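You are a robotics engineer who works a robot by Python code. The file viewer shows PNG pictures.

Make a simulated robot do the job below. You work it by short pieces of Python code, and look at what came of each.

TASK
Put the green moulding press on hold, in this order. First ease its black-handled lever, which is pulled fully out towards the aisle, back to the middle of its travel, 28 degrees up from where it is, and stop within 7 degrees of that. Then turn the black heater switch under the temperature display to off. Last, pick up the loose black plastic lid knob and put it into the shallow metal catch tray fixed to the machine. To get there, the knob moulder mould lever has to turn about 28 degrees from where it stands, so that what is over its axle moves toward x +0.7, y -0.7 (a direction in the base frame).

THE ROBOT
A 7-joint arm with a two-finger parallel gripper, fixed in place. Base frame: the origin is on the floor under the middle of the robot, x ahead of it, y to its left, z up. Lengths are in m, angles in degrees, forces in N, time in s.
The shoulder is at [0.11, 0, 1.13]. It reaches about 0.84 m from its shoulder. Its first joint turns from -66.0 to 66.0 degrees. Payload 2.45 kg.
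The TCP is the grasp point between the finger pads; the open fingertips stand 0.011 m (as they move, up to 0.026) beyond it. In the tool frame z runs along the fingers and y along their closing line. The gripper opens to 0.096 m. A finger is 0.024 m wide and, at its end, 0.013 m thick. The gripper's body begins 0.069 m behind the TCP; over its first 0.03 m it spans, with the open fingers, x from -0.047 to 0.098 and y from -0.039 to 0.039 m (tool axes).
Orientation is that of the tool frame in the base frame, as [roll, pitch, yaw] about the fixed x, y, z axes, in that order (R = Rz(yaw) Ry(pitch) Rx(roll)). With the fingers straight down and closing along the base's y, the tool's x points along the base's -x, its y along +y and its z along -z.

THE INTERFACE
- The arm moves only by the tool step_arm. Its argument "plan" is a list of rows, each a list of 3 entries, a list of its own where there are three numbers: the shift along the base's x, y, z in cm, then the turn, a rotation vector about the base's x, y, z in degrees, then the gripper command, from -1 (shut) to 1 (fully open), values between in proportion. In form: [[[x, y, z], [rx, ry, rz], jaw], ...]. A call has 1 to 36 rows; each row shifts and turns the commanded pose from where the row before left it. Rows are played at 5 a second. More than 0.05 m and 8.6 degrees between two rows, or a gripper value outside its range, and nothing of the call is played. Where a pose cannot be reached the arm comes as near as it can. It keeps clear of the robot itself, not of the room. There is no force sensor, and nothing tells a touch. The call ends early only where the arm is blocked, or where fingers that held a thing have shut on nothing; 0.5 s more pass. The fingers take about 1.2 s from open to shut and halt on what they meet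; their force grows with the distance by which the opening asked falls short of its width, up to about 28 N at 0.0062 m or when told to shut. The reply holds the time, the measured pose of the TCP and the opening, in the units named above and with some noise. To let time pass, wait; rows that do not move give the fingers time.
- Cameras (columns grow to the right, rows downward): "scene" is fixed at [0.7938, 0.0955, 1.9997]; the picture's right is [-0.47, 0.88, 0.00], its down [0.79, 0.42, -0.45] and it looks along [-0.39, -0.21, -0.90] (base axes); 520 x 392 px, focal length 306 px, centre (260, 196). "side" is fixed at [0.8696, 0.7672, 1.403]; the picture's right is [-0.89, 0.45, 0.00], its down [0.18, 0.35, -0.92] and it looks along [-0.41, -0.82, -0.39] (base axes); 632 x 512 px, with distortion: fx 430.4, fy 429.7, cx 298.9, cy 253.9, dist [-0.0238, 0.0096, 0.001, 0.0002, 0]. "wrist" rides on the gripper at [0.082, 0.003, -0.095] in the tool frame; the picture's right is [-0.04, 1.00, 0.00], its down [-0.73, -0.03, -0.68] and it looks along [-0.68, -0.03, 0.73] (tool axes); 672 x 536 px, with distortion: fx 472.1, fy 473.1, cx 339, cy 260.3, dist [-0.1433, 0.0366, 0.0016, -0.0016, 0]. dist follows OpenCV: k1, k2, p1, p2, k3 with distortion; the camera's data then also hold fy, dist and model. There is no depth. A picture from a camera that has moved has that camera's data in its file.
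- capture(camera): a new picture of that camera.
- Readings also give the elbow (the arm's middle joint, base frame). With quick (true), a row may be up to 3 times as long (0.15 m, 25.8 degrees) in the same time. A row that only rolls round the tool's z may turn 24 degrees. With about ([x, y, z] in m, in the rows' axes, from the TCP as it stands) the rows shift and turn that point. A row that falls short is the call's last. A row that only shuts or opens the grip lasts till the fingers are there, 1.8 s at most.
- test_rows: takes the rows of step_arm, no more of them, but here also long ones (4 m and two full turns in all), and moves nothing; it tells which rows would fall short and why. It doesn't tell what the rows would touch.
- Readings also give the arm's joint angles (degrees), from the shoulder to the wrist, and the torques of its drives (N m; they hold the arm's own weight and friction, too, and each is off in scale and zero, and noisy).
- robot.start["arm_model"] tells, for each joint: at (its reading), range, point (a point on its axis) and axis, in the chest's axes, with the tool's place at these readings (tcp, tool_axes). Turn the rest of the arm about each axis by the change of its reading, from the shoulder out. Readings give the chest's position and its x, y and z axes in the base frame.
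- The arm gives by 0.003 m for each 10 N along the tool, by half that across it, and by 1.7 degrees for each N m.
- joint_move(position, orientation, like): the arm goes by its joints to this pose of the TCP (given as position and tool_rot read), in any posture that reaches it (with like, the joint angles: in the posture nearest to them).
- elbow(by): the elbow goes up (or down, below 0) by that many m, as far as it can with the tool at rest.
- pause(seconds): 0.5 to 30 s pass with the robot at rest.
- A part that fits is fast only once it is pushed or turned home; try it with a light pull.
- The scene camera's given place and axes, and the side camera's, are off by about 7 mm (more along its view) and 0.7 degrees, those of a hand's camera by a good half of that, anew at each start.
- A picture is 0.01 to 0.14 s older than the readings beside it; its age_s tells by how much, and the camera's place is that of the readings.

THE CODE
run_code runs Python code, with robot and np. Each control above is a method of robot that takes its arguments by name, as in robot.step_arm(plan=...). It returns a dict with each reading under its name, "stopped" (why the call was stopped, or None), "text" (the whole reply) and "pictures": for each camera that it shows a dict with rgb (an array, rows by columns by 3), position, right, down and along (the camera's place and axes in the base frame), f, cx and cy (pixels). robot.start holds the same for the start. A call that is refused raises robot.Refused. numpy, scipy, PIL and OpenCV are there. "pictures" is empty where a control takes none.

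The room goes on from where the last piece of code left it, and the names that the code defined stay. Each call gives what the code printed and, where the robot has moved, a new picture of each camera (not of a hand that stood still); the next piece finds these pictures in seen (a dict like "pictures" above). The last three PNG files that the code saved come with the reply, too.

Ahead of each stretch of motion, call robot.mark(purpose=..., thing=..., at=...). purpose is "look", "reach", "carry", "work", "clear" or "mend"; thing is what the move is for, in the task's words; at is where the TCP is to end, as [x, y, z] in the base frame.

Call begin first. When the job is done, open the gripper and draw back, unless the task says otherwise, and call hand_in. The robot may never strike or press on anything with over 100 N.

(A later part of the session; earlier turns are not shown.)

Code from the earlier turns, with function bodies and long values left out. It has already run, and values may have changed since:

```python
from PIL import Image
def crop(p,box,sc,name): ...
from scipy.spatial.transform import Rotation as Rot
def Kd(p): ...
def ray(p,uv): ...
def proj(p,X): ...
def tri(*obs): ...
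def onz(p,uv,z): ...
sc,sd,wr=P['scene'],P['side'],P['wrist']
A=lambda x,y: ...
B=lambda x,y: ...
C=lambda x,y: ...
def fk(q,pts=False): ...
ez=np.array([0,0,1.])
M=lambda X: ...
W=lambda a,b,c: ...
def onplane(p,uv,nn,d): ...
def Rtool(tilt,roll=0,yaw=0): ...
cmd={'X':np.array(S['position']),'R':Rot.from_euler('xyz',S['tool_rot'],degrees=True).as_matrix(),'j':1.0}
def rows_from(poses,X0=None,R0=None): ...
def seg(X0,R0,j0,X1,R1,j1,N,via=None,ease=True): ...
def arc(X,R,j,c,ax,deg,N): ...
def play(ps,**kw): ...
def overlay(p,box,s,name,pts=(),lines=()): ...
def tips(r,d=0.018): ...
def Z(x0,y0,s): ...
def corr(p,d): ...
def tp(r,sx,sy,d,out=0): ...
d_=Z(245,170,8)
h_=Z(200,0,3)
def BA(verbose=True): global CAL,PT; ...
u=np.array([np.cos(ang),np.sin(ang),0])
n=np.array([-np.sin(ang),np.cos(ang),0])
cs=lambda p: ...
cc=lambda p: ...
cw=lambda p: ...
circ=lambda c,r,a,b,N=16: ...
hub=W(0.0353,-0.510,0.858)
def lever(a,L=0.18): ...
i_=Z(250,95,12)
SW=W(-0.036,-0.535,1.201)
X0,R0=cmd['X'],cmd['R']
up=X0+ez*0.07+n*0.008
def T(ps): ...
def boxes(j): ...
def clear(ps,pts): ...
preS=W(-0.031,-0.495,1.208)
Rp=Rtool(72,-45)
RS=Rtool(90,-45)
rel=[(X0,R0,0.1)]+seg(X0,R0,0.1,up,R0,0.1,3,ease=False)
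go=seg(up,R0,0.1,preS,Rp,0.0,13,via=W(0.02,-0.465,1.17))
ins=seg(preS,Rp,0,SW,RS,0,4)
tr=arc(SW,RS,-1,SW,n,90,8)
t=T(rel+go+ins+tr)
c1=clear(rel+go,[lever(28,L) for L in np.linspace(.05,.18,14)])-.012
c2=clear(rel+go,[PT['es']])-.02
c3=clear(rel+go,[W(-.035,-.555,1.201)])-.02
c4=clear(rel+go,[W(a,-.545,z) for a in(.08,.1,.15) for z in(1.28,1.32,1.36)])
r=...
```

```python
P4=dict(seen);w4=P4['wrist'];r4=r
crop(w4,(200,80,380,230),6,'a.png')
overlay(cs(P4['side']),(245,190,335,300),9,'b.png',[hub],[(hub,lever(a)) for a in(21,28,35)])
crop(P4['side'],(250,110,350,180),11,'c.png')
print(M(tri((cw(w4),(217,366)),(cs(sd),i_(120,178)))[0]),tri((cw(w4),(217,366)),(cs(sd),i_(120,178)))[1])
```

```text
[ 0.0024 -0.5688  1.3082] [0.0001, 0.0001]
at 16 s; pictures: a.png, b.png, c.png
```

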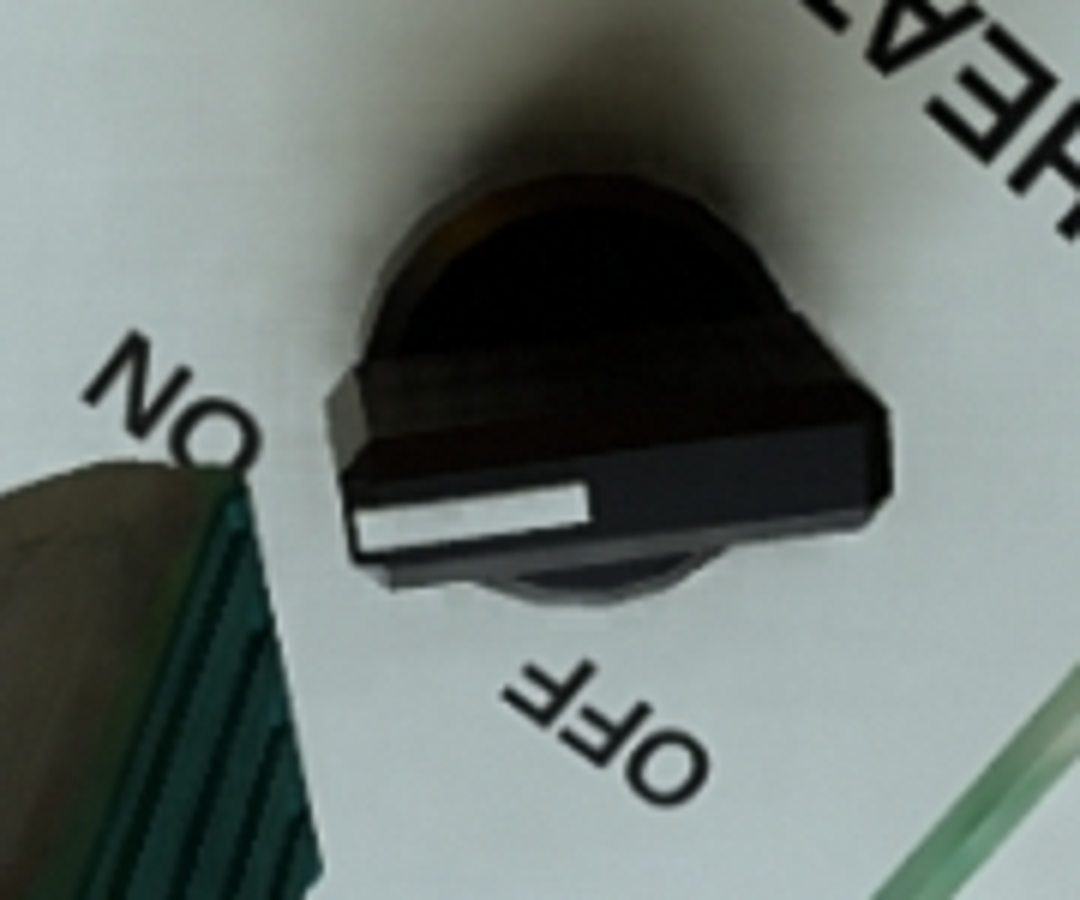

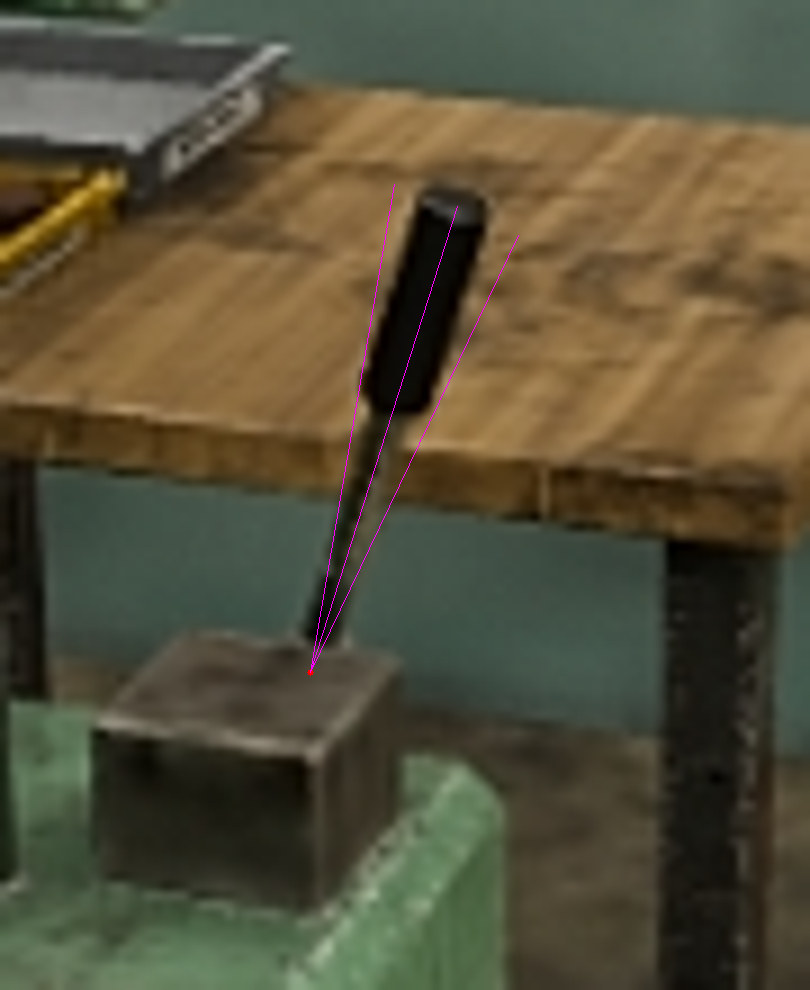

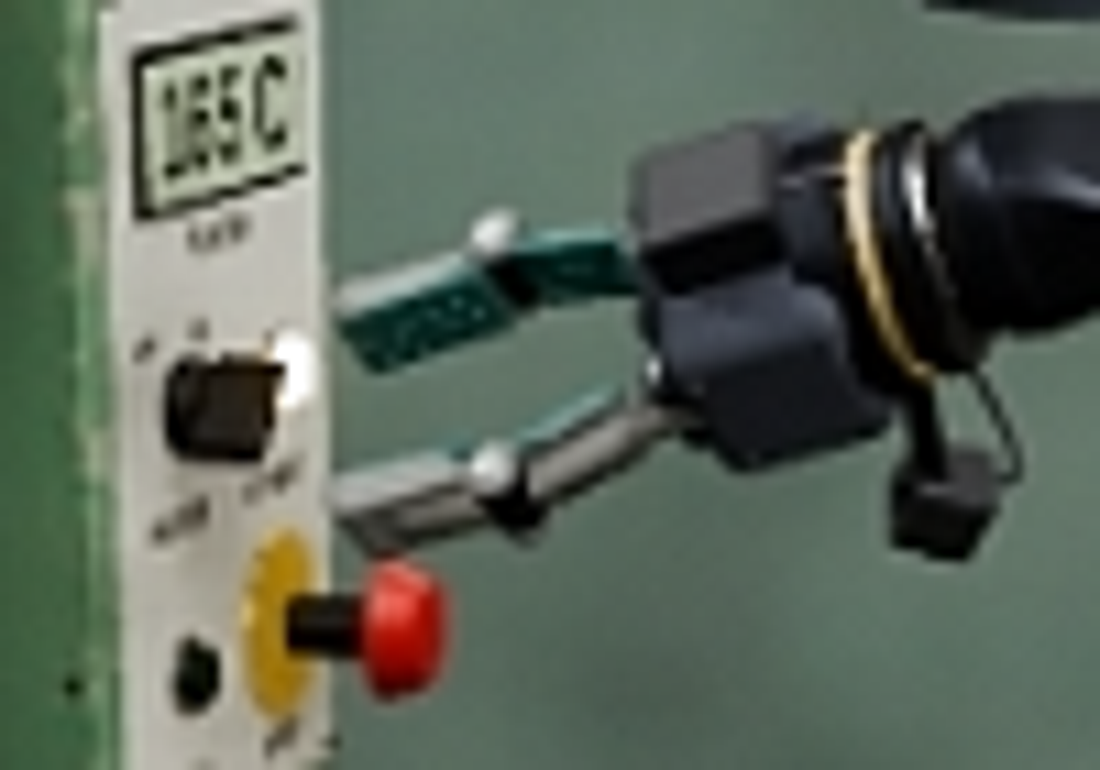

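```python
j_=Z(200,80,6);q4=cw(w4)
for d in(-0.569,-0.571):
    print('panel',d,[M(onplane(q4,j_(*uv),n,d)) for uv in[(173,407),(608,733)]])
rim=np.array([M(onplane(q4,j_(*uv),n,-0.566)) for uv in[(375,310),(430,215),(560,173),(650,180),(745,245),(785,305),(500,592),(590,604),(680,580),(725,550)]])
Aa=np.c_[2*rim[:,0],2*rim[:,2],np.ones(len(rim))];s=np.linalg.lstsq(Aa,rim[:,0]**2+rim[:,2]**2,rcond=None)[0];print('base',s[:2],np.sqrt(s[2]+s[0]**2+s[1]**2))
for d in(-0.539,-0.542,-0.545,-0.548):
    c=np.array([M(onplane(q4,j_(*uv),n,d)) for uv in[(345,483),(866,422),(868,508),(355,568)]])
    v=c[0]+c[3]-c[1]-c[2];print(d,c.mean(0),'len',np.linalg.norm(v)/2,'w',np.linalg.norm(c[0]-c[3]),'ang',np.degrees(np.arctan2(-v[0],v[2])))
k_=Z(258,132,30)
print([ (M(x),e) for x,e in [tri((q4,j_(608,496)),(cs(sd),k_(500,465))),tri((q4,j_(173,407)),(cs(sd),k_(303,238))),tri((q4,j_(608,733)),(cs(sd),k_(155,292))),tri((q4,j_(470,517)),(cc(sc),Z(165,115,24)(396,395)))]])
```

```text
panel -0.569 [array([-0.0543, -0.569 ,  1.218 ]), array([-0.018 , -0.569 ,  1.2187])]
panel -0.571 [array([-0.054 , -0.571 ,  1.2185]), array([-0.0173, -0.571 ,  1.2191])]
base [-0.0352  1.2012] 0.014150832243582925
-0.539 [-0.0377 -0.539   1.2009] len 0.02851955887819903 w 0.004794740541445689 ang 45.57315748486663
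-0.542 [-0.0368 -0.542   1.2014] len 0.029095927916455787 w 0.004891640356985095 ang 45.57315748486663
-0.545 [-0.0359 -0.545   1.2018] len 0.029672296954712584 w 0.004988540172524597 ang 45.57315748486671
-0.548 [-0.0349 -0.548   1.2023] len 0.03024866599296952 w 0.00508543998806404 ang 45.57315748486646
[(array([-0.0363, -0.5433,  1.2009]), [0.0008, 0.0008]), (array([-0.054 , -0.5708,  1.2184]), [0.0, 0.0]), (array([-0.0172, -0.571 ,  1.2187]), [0.0004, 0.0004]), (array([-0.0414, -0.5408,  1.206 ]), [0.0015, 0.0015])]
at 16 s; pictures: none, as the robot has not moved
```

```python
def meas(r): return np.array(r['position']),Rot.from_euler('xyz',r['tool_rot'],degrees=True).as_matrix()
Xm,Rm=meas(r4);print(Rot.from_matrix(Rm@cmd['R'].T).as_rotvec(degrees=True))
cmd['X']=Xm
SW=W(-0.0358,-0.5375,1.2015);RS=Rtool(90,-44.6)
ins=seg(cmd['X'],cmd['R'],0.05,SW,RS,0.05,5,via=W(-0.035,-0.508,1.203));tr=arc(SW,RS,-1,SW,n,90,8)
t=T(ins+tr);print(t)
if t.startswith('every'):
    robot.mark(purpose='reach',thing='black heater switch',at=[float(v) for v in SW]);r=play(ins)
    print(Rot.from_matrix(meas(r)[1]@RS.T).as_rotvec(degrees=True))
```

```text
[-0.0986 -0.097  -0.1484]
every row is in reach
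time: 16.9
position: [0.3568, -0.4073, 1.201]
tool_rot: [-89.9, 45.4, -134.8]
grip_width: 0.0494
joint angles: [44.6, 12.8, -27.7, 137.0, -29.7, -64.7, -24.1]
joint torques: [1.4, -7.08, -0.71, -5.43, 0.29, -1.3, -0.01]
elbow: [0.1687, -0.0773, 1.439]
joints allow a turn about the tool's z of: [200.0, -260.0]
chest position: [0.1117, 0.0, 1.13]
chest axes: [[1.0, 0.0, 0.0], [0.0, 1.0, 0.0], [0.0, 0.0, 1.0]]
stopped None cmd [ 0.3548 -0.4054  1.2015] M [-0.0357 -0.5403  1.201 ]
[-0.0496 -0.0497  0.1288]
at 17 s; pictures: scene, wrist, side
```

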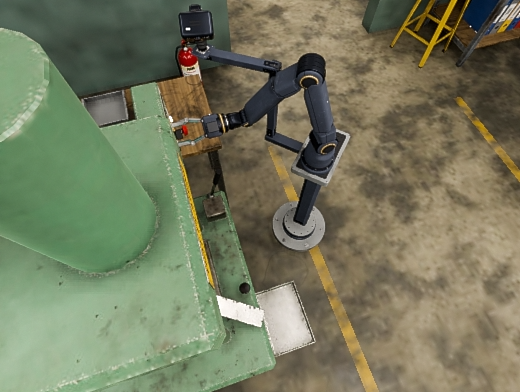

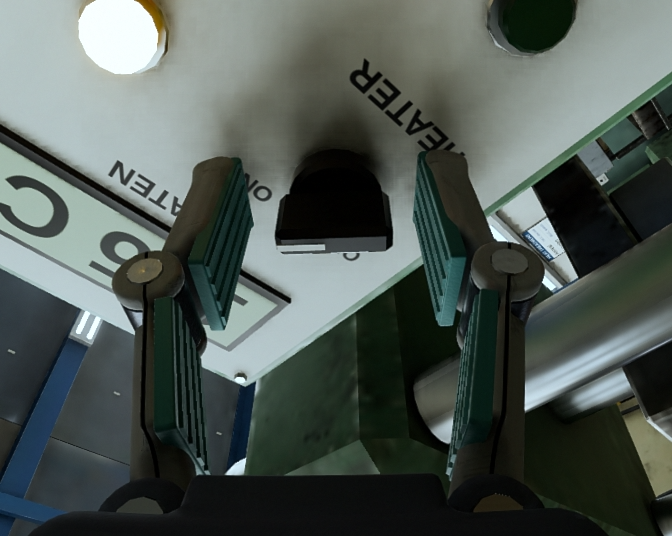

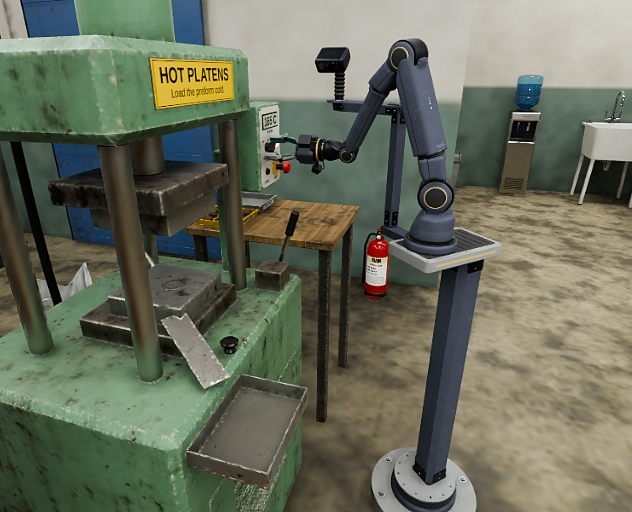

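```python
P5=dict(seen);q5=cw(P5['wrist']);r5=r
c,e=tri((q4,j_(608,496)),(q5,(332.5,245)));print('front',M(c),e)
pn,e=tri((q4,(217,366)),(q5,(240,378)));print('screw',M(pn),e)
print(M(onplane(q5,(332.5,245),n,-0.544)))
ps=[(SW,RS,-1)]+arc(SW,RS,-1,SW,n,90,9)
print(clear(ps,[PT['es']])-.02)
t=T(ps);print(t)
off=M(c)-M(np.array(r5['position']))
if t.startswith('every') and np.hypot(off[0],off[2])<0.003:
    robot.mark(purpose='work',thing='black heater switch',at=[float(v) for v in r5['position']]);r=play(ps)
```

```text
front [-0.0369 -0.5402  1.2011] [0.0006, 0.0006]
screw [ 0.0021 -0.568   1.3075] [0.0, 0.0]
[-0.0342 -0.544   1.2033]
[0.054 0.054 0.054 0.057 0.057 0.056 0.056 0.058 0.06  0.061]
every row is in reach
time: 20.2
position: [0.3555, -0.407, 1.206]
tool_rot: [-89.7, -44.4, -134.9]
grip_width: 0.0317
joint angles: [33.6, 13.8, -39.8, 137.0, -30.2, -65.8, -110.9]
joint torques: [1.97, -3.44, -2.0, -3.21, 0.52, 0.14, -0.14]
elbow: [0.1808, -0.0706, 1.4359]
joints allow a turn about the tool's z of: [290.0, -170.0]
chest position: [0.1117, 0.0001, 1.13]
chest axes: [[1.0, 0.0, 0.0], [0.0, 1.0, -0.0001], [0.0, 0.0001, 1.0]]
stopped None cmd [ 0.3548 -0.4054  1.2015] M [-0.0364 -0.5392  1.206 ]
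at 20 s; pictures: scene, wrist, side
```

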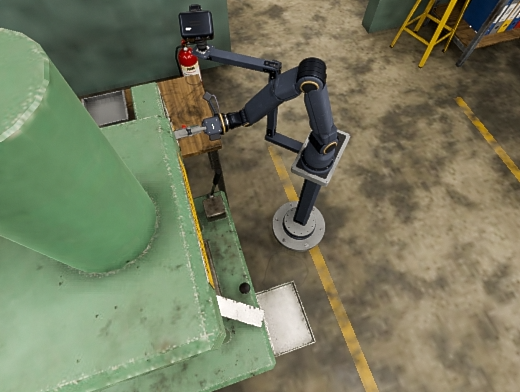

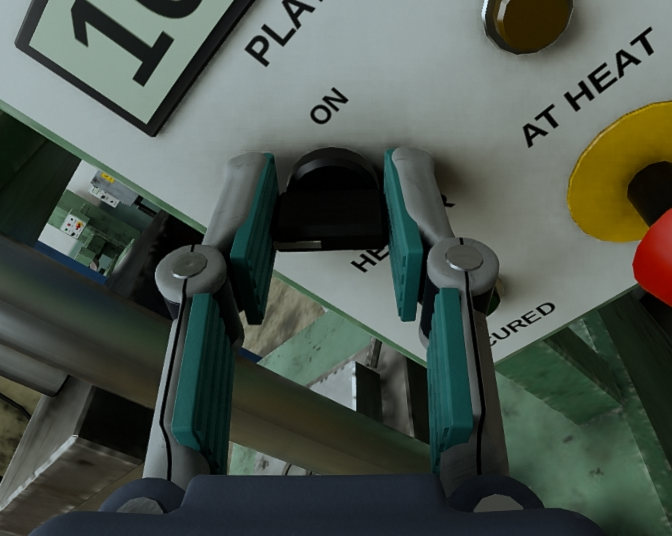

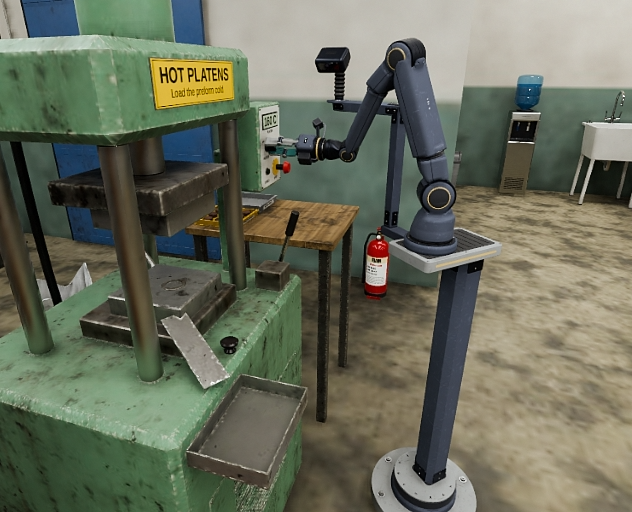

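```python
P6=dict(seen);r6=r
crop(P6['side'],(210,325,250,365),24,'a.png')
print('knob foot',[M(onplane(cs(sd),C(440,284),u,M(PT['knob'])[0]))])
print('dia',np.linalg.norm(onz(cw(wr),h_(147,331),.838)-onz(cw(wr),h_(245,331),.838)))
print('block foot',M(onplane(cs(sd),d_(280,968),u,0.1287)))
print('lower platen foot',M(onz(cs(sd),C(465,85),.815)))
print('upper platen',[(M(x),e) for x,e in [tri((cs(sd),(170,265)),(cw(wr),(237,277)))]])
print('raised',M(onplane(cs(sd),(163,195),n,-.56)),M(onplane(cs(sd),(228,166),n,-.56)),M(onplane(cs(sd),(228,184),n,-.56)))
print('tray floor',M(onplane(cs(sd),C(487,430),u,.452)),M(onplane(cw(wr),h_(622,497),u,.675)))
Rh=Rtool(0,-45);print(Rh)
KN_=PT['knob'].copy();preK=KN_+ez*0.085+n*0.008
X0,R0=cmd['X'],cmd['R']
back=W(-0.033,-0.495,1.208);Rb=Rtool(76,-134.6)
rel=[(X0,R0,0.15)]+seg(X0,R0,.15,back,Rb,.15,3,via=W(-0.0358,-0.51,1.202),ease=False)
def bez(Ps,s):
    Ps=list(Ps)
    while len(Ps)>1: Ps=[a*(1-s)+b*s for a,b in zip(Ps,Ps[1:])]
    return Ps[0]
N=20;go=[]
for i in range(1,N+1):
    s=i/N;e=0.5*s+0.5*(3*s*s-2*s**3);k=min(1,s/0.85)
    go.append((bez([back,W(0.12,-0.42,1.22),W(0.41,-0.42,1.10),preK],e),Rtool(76*(1-k),-134.6+89.6*k),.15+.3*s))
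print(max(np.linalg.norm(r[0]) for r in rows_from(rel+go)),max(np.linalg.norm(r[1]) for r in rows_from(rel+go)))
TR=(PT['t1']+PT['t2']+PT['t3']+PT['t4'])/4;print(TR)
print(T(rel+go+[(KN_,Rh,0),(KN_+ez*.06,Rh,0),(TR+ez*.12,Rh,0),(TR,Rh,0)]))
print(clear(rel+go,[lever(28,L) for L in np.linspace(.05,.18,14)])-.012)
print(clear(rel+go,[PT['es']])-.02)
print(clear(rel+go,[W(a,-.545,z) for a in np.arange(.08,.65,.02) for z in np.arange(1.05,1.46,.02)]))
```

```text
knob foot [array([ 0.4297, -0.483 ,  0.8151])]
dia 0.041971490208297955
block foot [ 0.1287 -0.474   0.8197]
lower platen foot [ 0.2145 -0.572   0.815 ]
upper platen [(array([ 0.4865, -0.5683,  1.0418]), [0.003, 0.003])]
raised [ 0.4936 -0.56    1.1929] [ 0.2271 -0.56    1.1949] [ 0.2336 -0.56    1.1522]
tray floor [ 0.452  -0.4479  0.737 ] [ 0.675  -0.4452  0.7426]
[[-1. -0.  0.]
 [ 0.  1.  0.]
 [ 0.  0. -1.]]
4.005348701244301 6.910221597613433
[0.6597 0.1372 0.7744]
every row is in reach
[0.117 0.123 0.132 0.143 0.141 0.126 0.114 0.106 0.107 0.109 0.121 0.144
 0.174 0.201 0.207 0.215 0.226 0.24  0.255 0.269 0.282 0.287 0.291 0.293]
[0.033 0.033 0.034 0.039 0.049 0.065 0.088 0.117 0.15  0.187 0.208 0.226
 0.247 0.27  0.296 0.323 0.349 0.374 0.397 0.415 0.429 0.437 0.442 0.445]
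[0.072 0.072 0.071 0.072 0.062 0.051 0.04  0.036 0.036 0.04  0.046 0.049
 0.051 0.051 0.05  0.049 0.047 0.046 0.049 0.038 0.023 0.018 0.014 0.011]
at 20 s; pictures: scene, wrist, side, a.png
```

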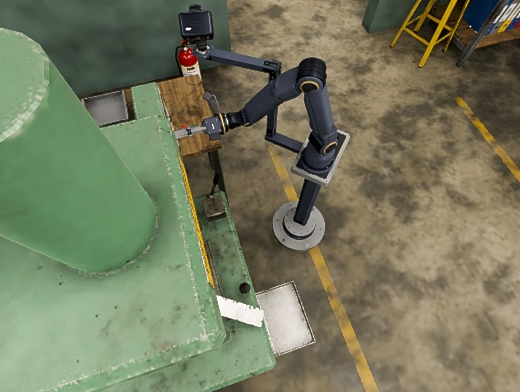

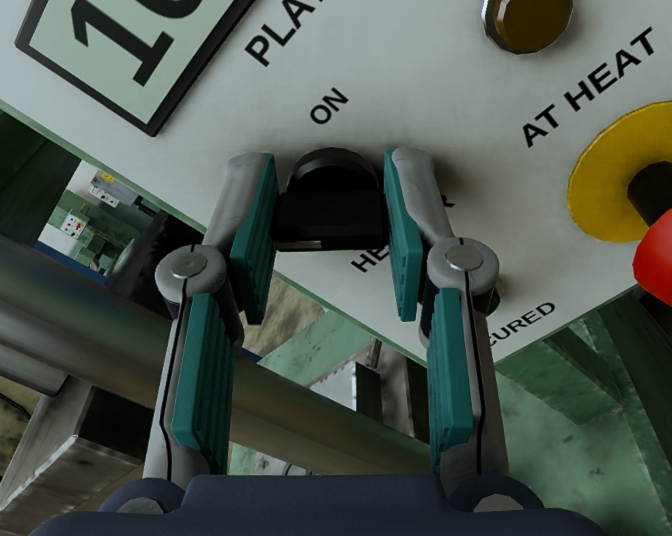

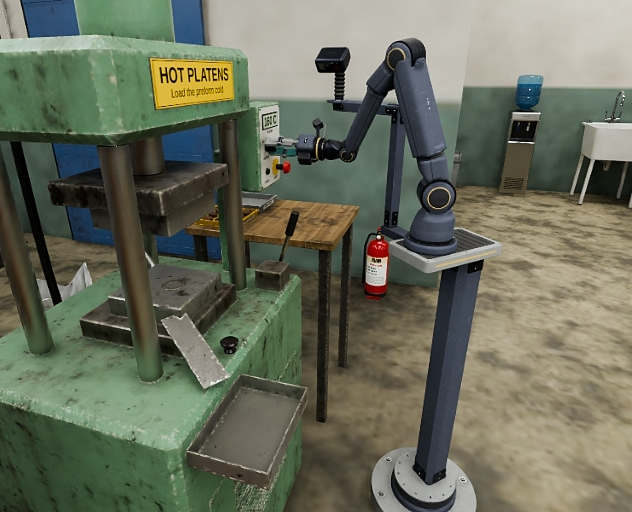

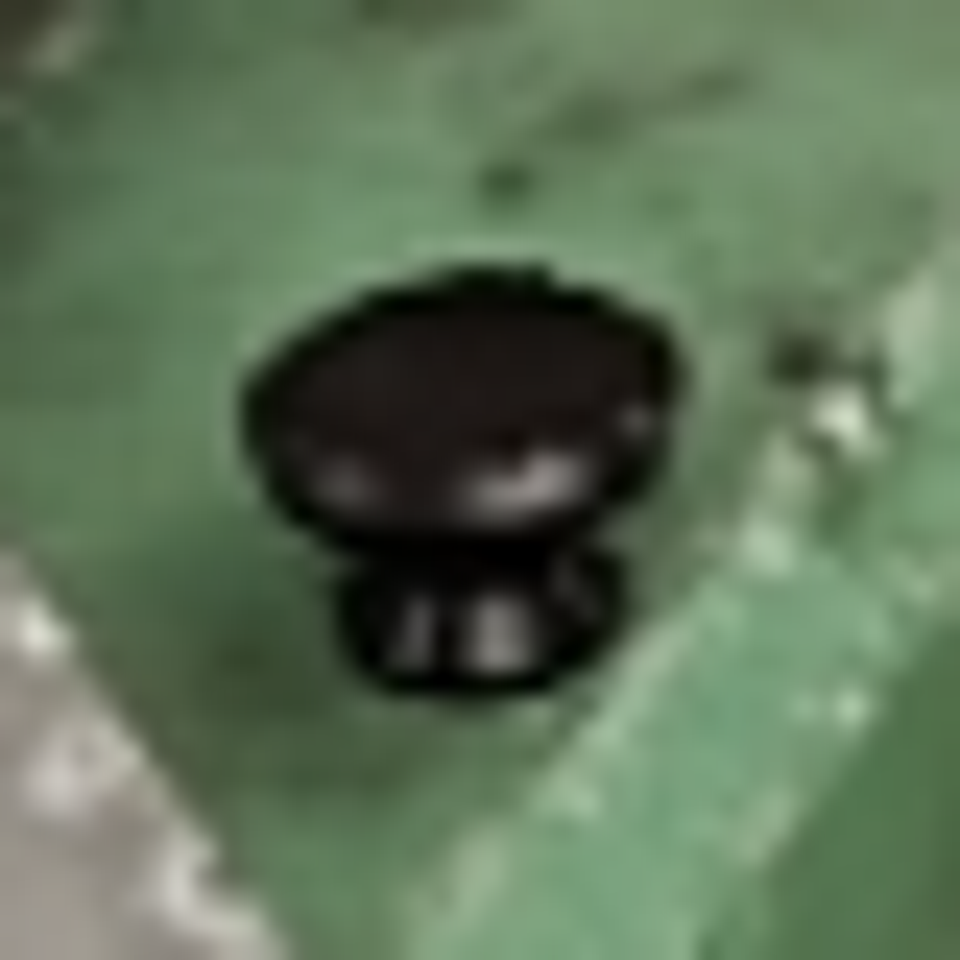

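```python
Ry=lambda d:Rot.from_euler('y',d,degrees=True).as_matrix()
Rk=Ry(-10)@Rh;print(Rk[:,2])
preK=KN_-Rk[:,2]*0.075
go=[]
for i in range(1,N+1):
    s=i/N;e=0.5*s+0.5*(3*s*s-2*s**3);k=min(1,s/0.9)
    go.append((bez([back,W(0.12,-0.42,1.22),W(0.39,-0.42,1.10),preK],e),Ry(-10*k)@Rtool(76*(1-k),-134.6+89.6*k),.15+.35*s))
t=T(rel+go+[(KN_,Rk,0),(KN_+ez*.06,Rk,0),(TR+ez*.12,Rk,0),(TR,Rk,0)]);print(t)
print(clear(rel+go,[W(a,-.545,z) for a in np.arange(.08,.65,.02) for z in np.arange(1.1,1.46,.02)]))
if t.startswith('every'):
    robot.mark(purpose='clear',thing='black heater switch',at=[float(v) for v in back]);rb=play(rel)
    Pb=robot.capture(camera='wrist')['pictures']['wrist'];Image.fromarray(Pb['rgb']).save('a.png')
    if not rb['stopped']:
        robot.mark(purpose='reach',thing='black plastic lid knob',at=[float(v) for v in KN_-Rk[:,2]*.011]);r=play(go)
```

```text
[ 0.1736  0.     -0.9848]
every row is in reach
[0.072 0.071 0.071 0.072 0.062 0.052 0.042 0.038 0.038 0.041 0.046 0.049
 0.052 0.052 0.05  0.048 0.054 0.062 0.065 0.057 0.049 0.038 0.034 0.031]
time: 22.3
position: [0.3267, -0.3749, 1.2082]
tool_rot: [-109.3, -42.9, -121.6]
grip_width: 0.0553
joint angles: [31.2, -5.0, -40.5, 139.2, -44.2, -37.0, -107.0]
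joint torques: [1.3, -3.19, -0.28, -6.72, 0.14, -1.23, 0.01]
elbow: [0.0977, -0.0117, 1.454]
joints allow a turn about the tool's z of: [330.0, -60.0]
chest position: [0.1117, 0.0, 1.13]
chest axes: [[1.0, 0.0, 0.0], [0.0, 1.0, 0.0], [0.0, 0.0, 1.0]]
stopped None cmd [ 0.3267 -0.3734  1.208 ] M [-0.0341 -0.4961  1.2082]
time: 27.2
position: [0.6307, -0.0392, 0.9126]
tool_rot: [179.9, 9.8, 179.9]
grip_width: 0.0733
joint angles: [26.1, 53.4, 33.3, 88.0, -40.6, 40.4, 24.0]
joint torques: [1.01, -11.91, 2.41, -4.59, -0.23, -0.22, -0.05]
elbow: [0.3641, -0.1069, 1.3035]
joints allow a turn about the tool's z of: [220.0, -210.0]
chest position: [0.1117, 0.0, 1.13]
chest axes: [[1.0, 0.0, 0.0], [0.0, 1.0, 0.0], [0.0, 0.0, 1.0]]
stopped None cmd [ 0.6314 -0.0368  0.915 ] M [ 0.4183 -0.4737  0.9126]
at 27 s; pictures: scene, wrist, side, a.png
```

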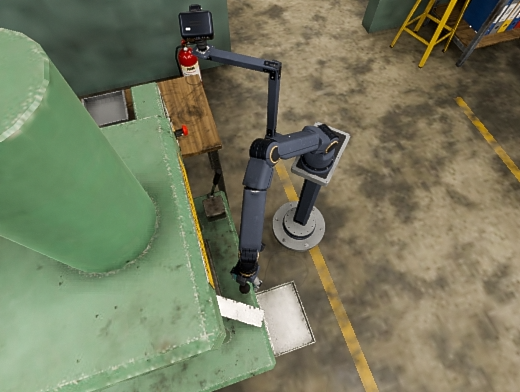

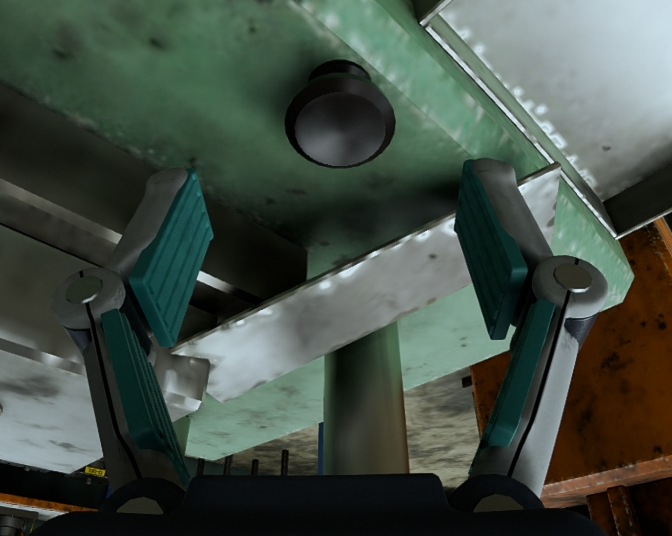

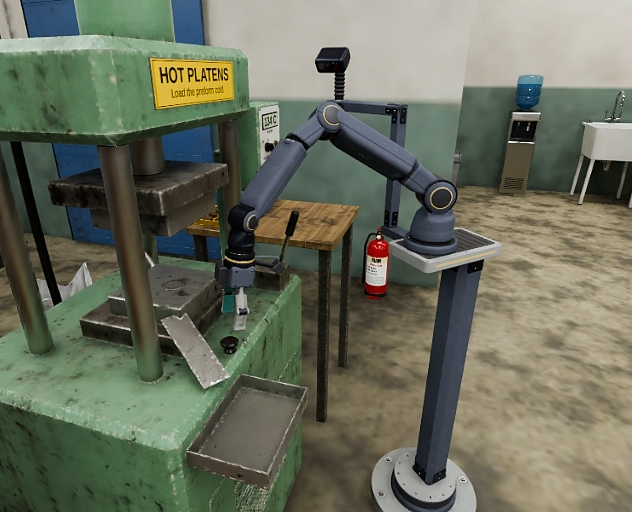

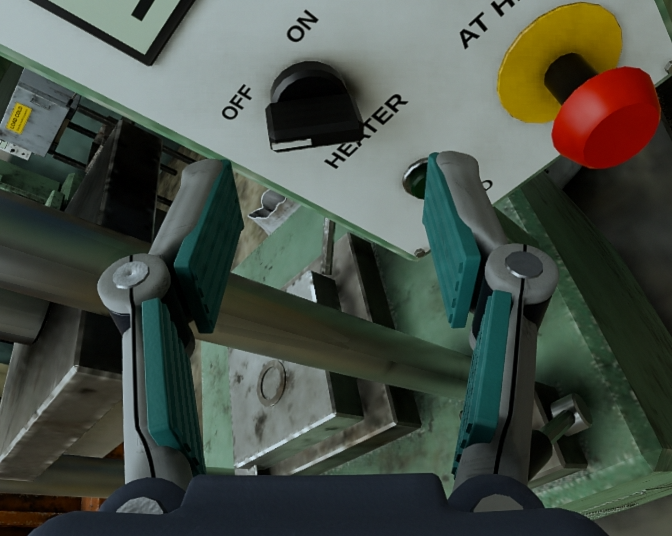

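```python
P7=dict(seen);q7=cw(P7['wrist']);r7=r;l_=Z(210,325,24)
Kc,e=tri((q7,(340,120.5)),(cs(sd),l_(462,410)));print(Kc,e)
print(tri((q7,(340,120.5)),(cw(wr),h_(196,332)),(cs(sd),l_(462,410))))
print('dia',np.linalg.norm(onz(q7,(284.5,121),Kc[2])-onz(q7,(396,120),Kc[2])))
print('foot',tri((q7,(339,88)),(cs(sd),l_(480,605))))
print('tray floor corner',tri((q7,(437,14)),(cs(sd),C(487,430))),tri((q7,(603,203)),(cw(wr),h_(622,497))),'rim',tri((q7,(420,24)),(cs(sd),C(487,378))))
ex,ey=np.eye(3)[:2]
foot=np.array([Kc[0],Kc[1],0.818])
pts=circ(Kc,.021,ex,ey)+circ(foot,.014,ex,ey)
overlay(q7,(260,0,480,190),4.5,'a.png',pts);overlay(cs(P7['side']),(210,325,250,365),24,'b.png',pts)
```

```text
[ 0.645  -0.0363  0.8397] [0.0009, 0.0009]
(array([ 0.6448, -0.0365,  0.8396]), [0.0008, 0.0003, 0.0009])
dia 0.0422033831793434
foot (array([ 0.6448, -0.0364,  0.8174]), [0.0008, 0.0008])
tray floor corner (array([0.6423, 0.0156, 0.7496]), [0.0022, 0.0022]) (array([0.7905, 0.1618, 0.746 ]), [0.0005, 0.0005]) rim (array([0.6359, 0.0031, 0.7747]), [0.0019, 0.0019])
at 27 s; pictures: a.png, b.png
```

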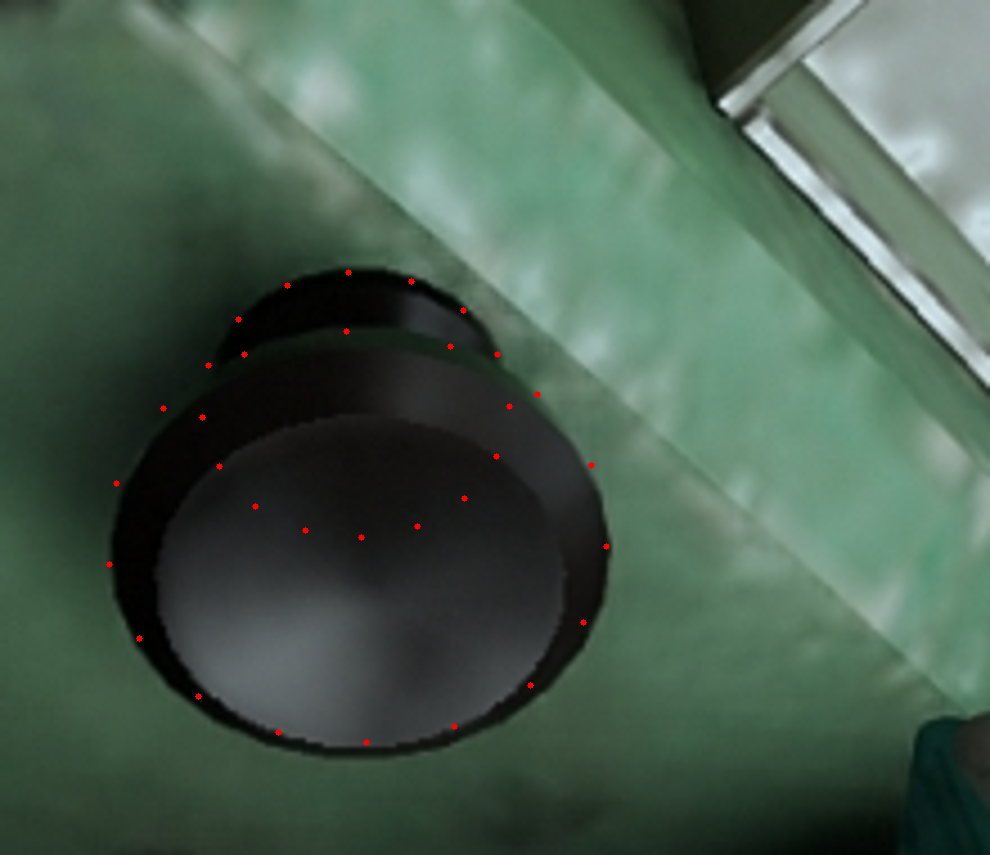

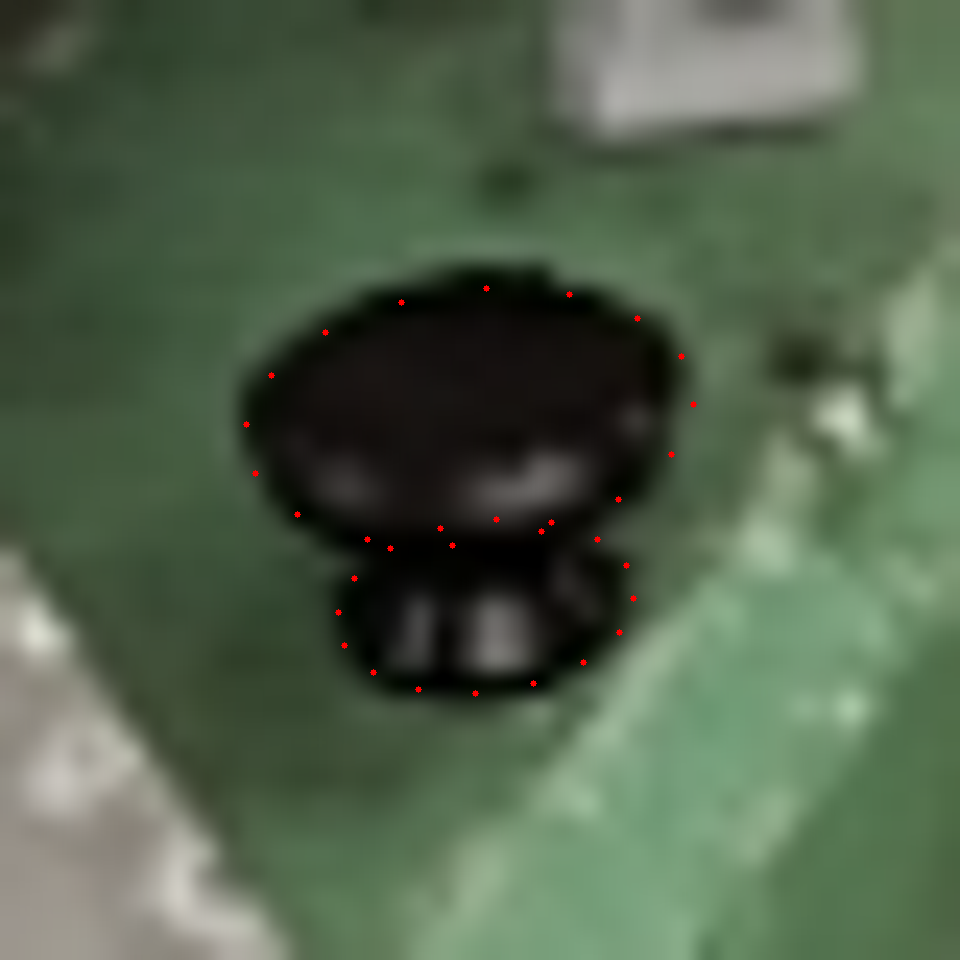

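```python
cmd['X']=np.array(r7['position'])
G=Kc-Rk[:,2]*0.0105
ps=seg(cmd['X'],cmd['R'],.5,G,Rk,.4,5)+[(G,Rk,-1)]
robot.mark(purpose='reach',thing='black plastic lid knob',at=[float(v) for v in G]);r=play(ps)
```

```text
time: 29.5
position: [0.6417, -0.0362, 0.8524]
tool_rot: [-179.9, 10.1, 179.9]
grip_width: 0.0399
joint angles: [23.0, 61.8, 30.1, 83.6, -44.9, 35.9, 26.6]
joint torques: [1.31, -12.03, 2.57, -4.35, -0.22, -0.2, -0.03]
elbow: [0.3866, -0.1045, 1.262]
joints allow a turn about the tool's z of: [220.0, -210.0]
chest position: [0.1117, 0.0, 1.13]
chest axes: [[1.0, 0.0, 0.0], [0.0, 1.0, 0.0], [0.0, 0.0, 1.0]]
stopped None cmd [ 0.6431 -0.0363  0.85  ] M [ 0.4282 -0.4793  0.8524]
at 30 s; pictures: scene, wrist, side
```

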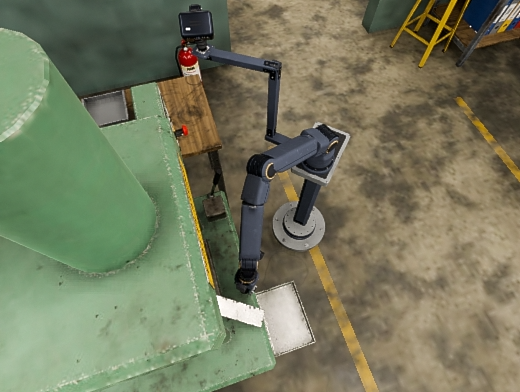

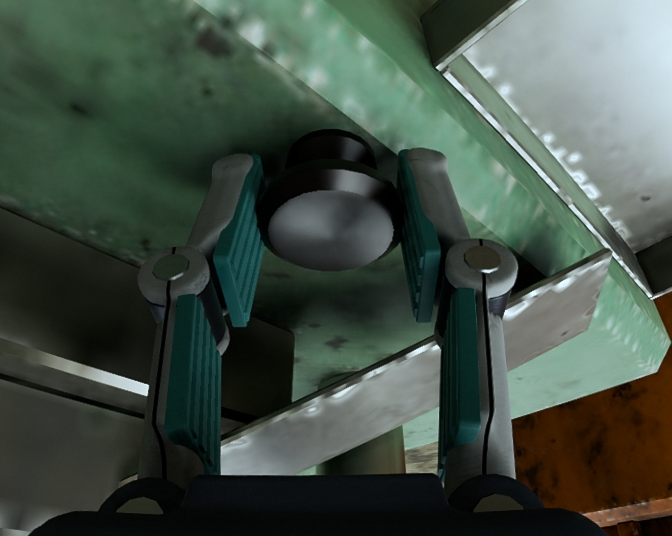

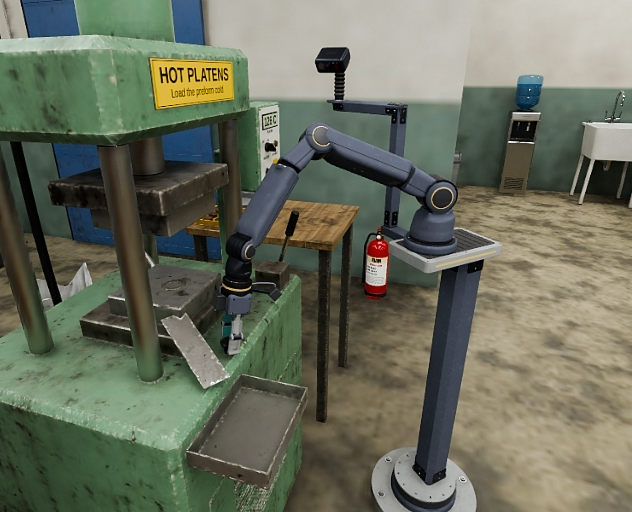

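```python
P8=dict(seen);q8=cw(P8['wrist']);r8=r
def rect(z,i): return [W(a,b,z) for a,b in[(.4498+i,-.448+i),(.6773-i,-.448+i),(.6773-i,-.291-i),(.4498+i,-.291-i)]]
print(tri((q7,(438,13.5)),(q8,(463,53)),(cw(wr),h_(318,233)),(cs(sd),C(487,430))))
print(tri((q7,(603,203)),(q8,(633,252)),(cw(wr),h_(622,497))))
pts=rect(.7745,0)+rect(.745,.003)
overlay(q8,(400,0,672,320),3,'a.png',pts);overlay(cs(P8['side']),(175,360,320,500),7,'b.png',pts+rect(.742,0));overlay(cw(wr),(285,0,500,190),4.5,'c.png',pts)
```

```text
(array([0.6415, 0.0147, 0.7508]), [0.002, 0.0039, 0.0053, 0.0028])
(array([0.7924, 0.1624, 0.7432]), [0.0014, 0.0011, 0.0006])
at 30 s; pictures: a.png, b.png, c.png
```

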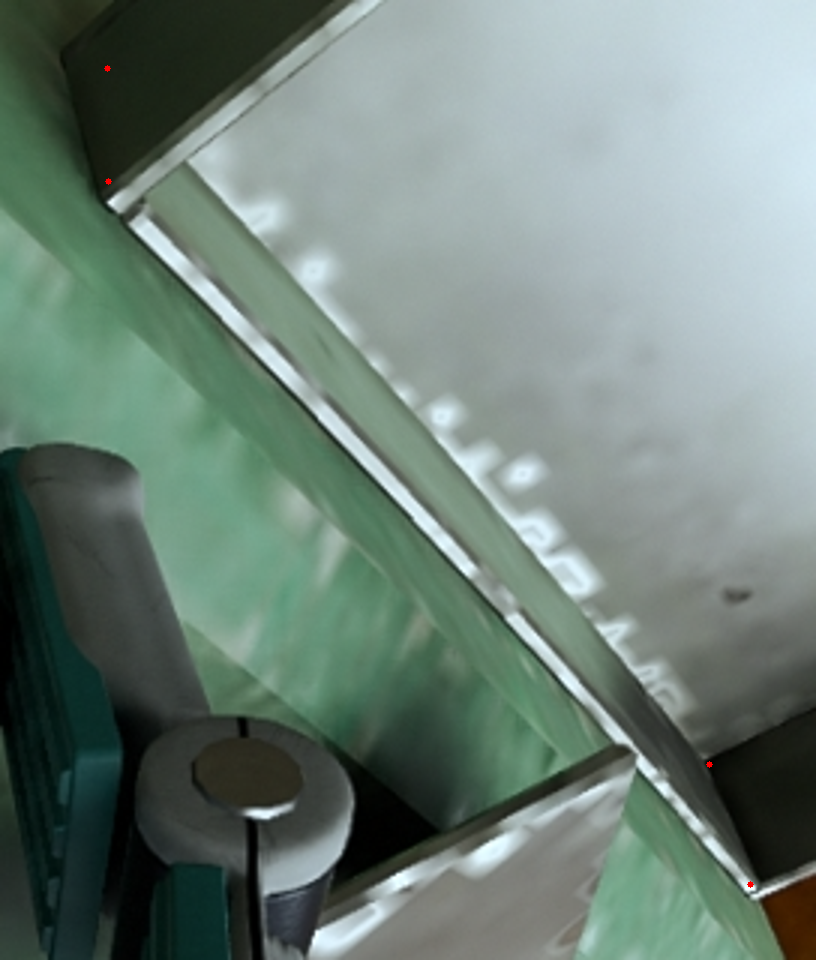

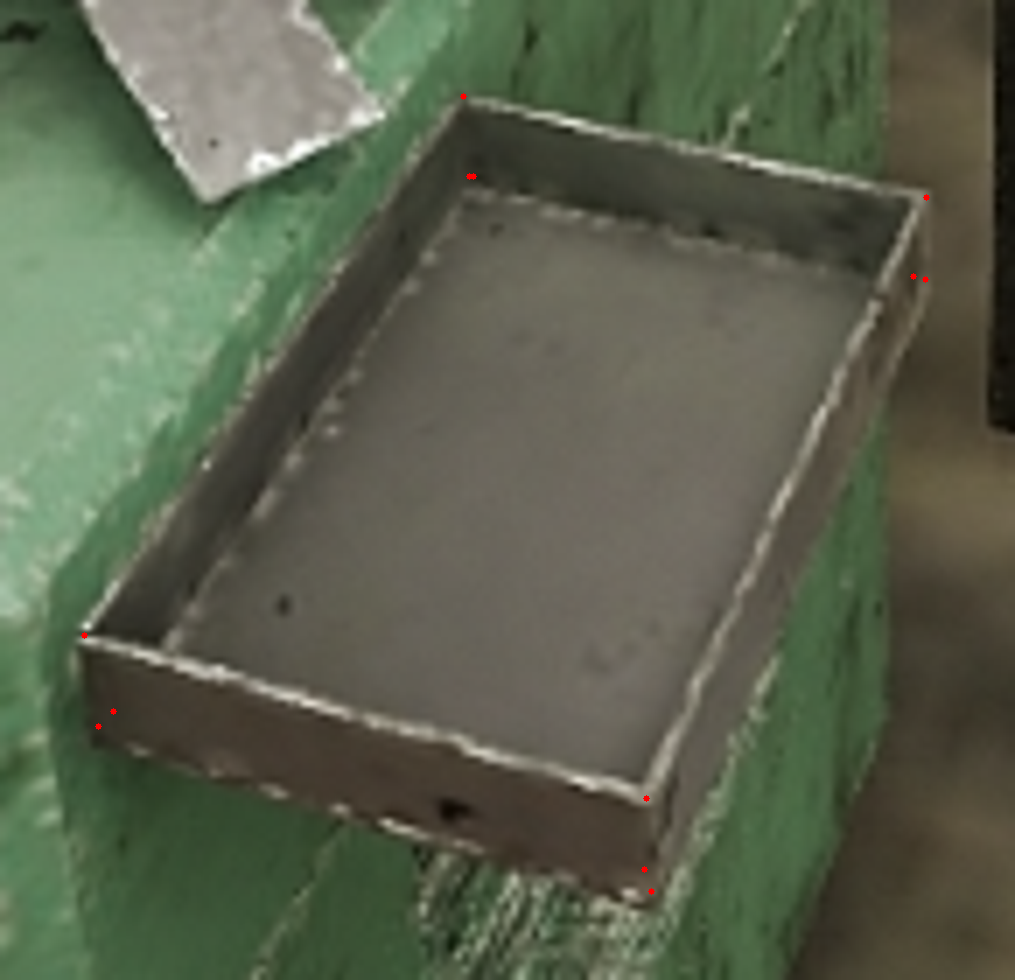

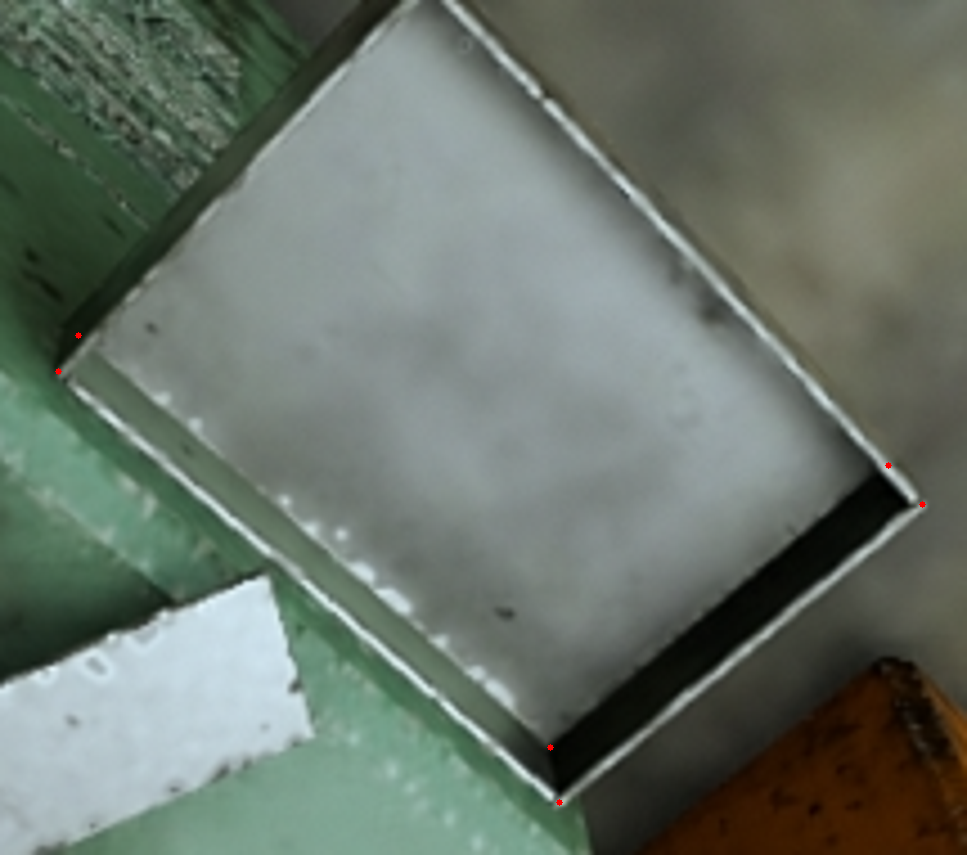

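```python
sp,e=tri((q8,Z(400,0,3)(736,595)),(cs(sd),Z(175,360,7)(283,605)),(cw(wr),Z(285,0,4.5)(504,612)));print(sp,e)
zf=float(np.clip(sp[2],.739,.744))
cmd['X']=np.array(r8['position']);X0=cmd['X']
D=np.array([0.647,0.137,zf+(X0[2]-0.8172)])
Ps=[X0,X0+np.array([-.008,0,.075]),np.array([.63,.05,.90]),np.array([.64,.15,.93]),D+ez*.08,D]
ps=[]
for i in range(1,15):
    s=i/14;ps.append((bez(Ps,0.3*s+0.7*(3*s*s-2*s**3)),Rk,-1))
ch=[PT[a]*(1-s)+PT[b]*s for a,b in(('c1','c3'),('c1','c2')) for s in np.linspace(0,1,25)]
edge=[W(a,-.448,.817) for a in np.arange(.45,.68,.005)]
print(np.array([p[0] for p in ps]));c1=clear(ps,ch);print(c1,clear(ps,edge))
t=T(ps);print(t)
if t.startswith('every') and c1.min()>0.015:
    robot.mark(purpose='carry',thing='black plastic lid knob',at=[float(v) for v in D]);r=play(ps)
```

```text
[0.7399 0.1443 0.7414] [0.0009, 0.0005, 0.0011]
[[ 0.6405 -0.0354  0.8633]
 [ 0.6388 -0.0309  0.877 ]
 [ 0.637  -0.02    0.8898]
 [ 0.6356 -0.0015  0.8993]
 [ 0.6351  0.0238  0.9047]
 [ 0.6357  0.0528  0.9057]
 [ 0.6373  0.0814  0.9015]
 [ 0.6395  0.1055  0.8917]
 [ 0.6419  0.1226  0.8759]
 [ 0.6441  0.1323  0.8551]
 [ 0.6456  0.1364  0.8314]
 [ 0.6466  0.1372  0.8083]
 [ 0.6469  0.1371  0.7892]
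 [ 0.647   0.137   0.7766]]
[0.038 0.037 0.04  0.045 0.049 0.052 0.054 0.051 0.05  0.052 0.056 0.058
 0.05  0.041] [0.025 0.035 0.045 0.055 0.06  0.066 0.067 0.067 0.064 0.06  0.061 0.064
 0.06  0.05 ]
every row is in reach
time: 32.8
position: [0.6484, 0.1396, 0.778]
tool_rot: [-179.9, 10.1, 179.9]
grip_width: 0.0399
joint angles: [-2.2, 73.9, 23.8, 70.6, -45.6, 34.9, 44.9]
joint torques: [1.41, -10.48, 1.97, -3.8, -0.15, -0.44, -0.1]
elbow: [0.4272, 0.0223, 1.1959]
joints allow a turn about the tool's z of: [190.0, -230.0]
chest position: [0.1116, 0.0, 1.13]
chest axes: [[1.0, 0.0, 0.0001], [0.0, 1.0, 0.0], [-0.0001, 0.0, 1.0]]
stopped None cmd [0.647  0.137  0.7766] M [ 0.5572 -0.3598  0.778 ]
at 33 s; pictures: scene, wrist, side
```

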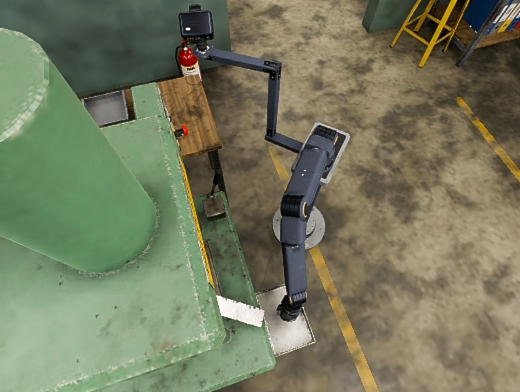

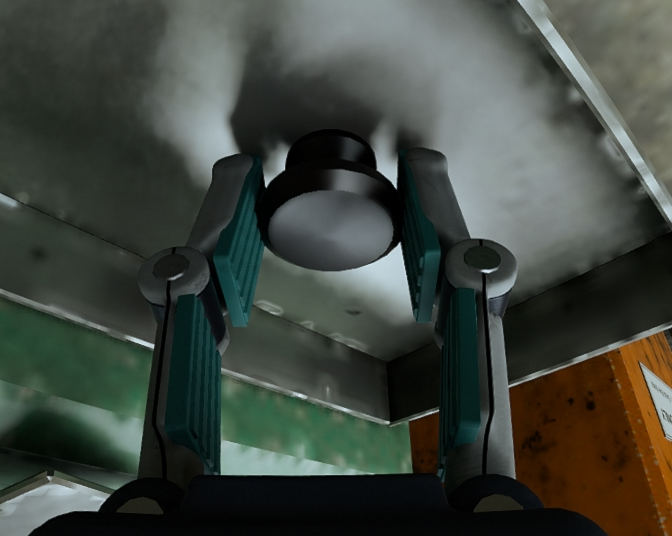

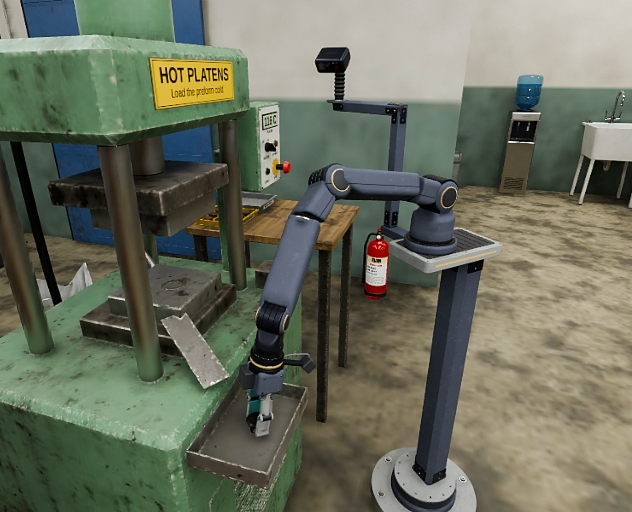

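```python
q9=cw(seen['wrist']);sp2,e=tri((q9,(353,312)),(q8,Z(400,0,3)(736,595)),(cs(sd),Z(175,360,7)(283,605)));print(sp2,e)
cmd['X']=np.array(r['position']);gap=cmd['X'][2]-0.0352-sp2[2];print('gap',gap)
D2=cmd['X']-ez*float(np.clip(gap,0,0.004))
if gap>0.002: play([(D2,Rk,-1)])
E=D2+np.array([-0.07,0.02,0.19])
out=seg(D2,Rk,.35,E,Rk,1,8,via=D2+np.array([-.012,0,.11]))
out=[(X,R_,.35 if X[2]<D2[2]+.05 else 1.0) for X,R_,j in out]
ps=[(D2,Rk,.35)]+out
print(clear(ps,ch))
robot.mark(purpose='clear',thing='black plastic lid knob',at=[float(v) for v in E]);r=play([(D2,Rk,-1)]*(0 if gap>0.002 else 1)+ps)
```

```text
[0.7405 0.1445 0.7419] [0.0007, 0.0003, 0.0005]
gap 0.0008585424787265206
[0.034 0.033 0.034 0.027 0.047 0.076 0.104 0.128 0.145]
time: 35.8
position: [0.5782, 0.1596, 0.9666]
tool_rot: [-179.9, 10.3, 179.9]
grip_width: 0.0957
joint angles: [2.8, 43.3, 33.5, 94.9, -39.3, 43.7, 49.3]
joint torques: [1.44, -10.13, 2.4, -5.49, -0.18, -0.07, -0.07]
elbow: [0.3448, 0.0073, 1.3472]
joints allow a turn about the tool's z of: [190.0, -240.0]
chest position: [0.1117, 0.0, 1.13]
chest axes: [[1.0, 0.0, 0.0], [0.0, 1.0, 0.0], [0.0, 0.0, 1.0]]
stopped None cmd [0.5784 0.1596 0.9671] M [ 0.5217 -0.296   0.9666]
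at 36 s; pictures: scene, wrist, side
```

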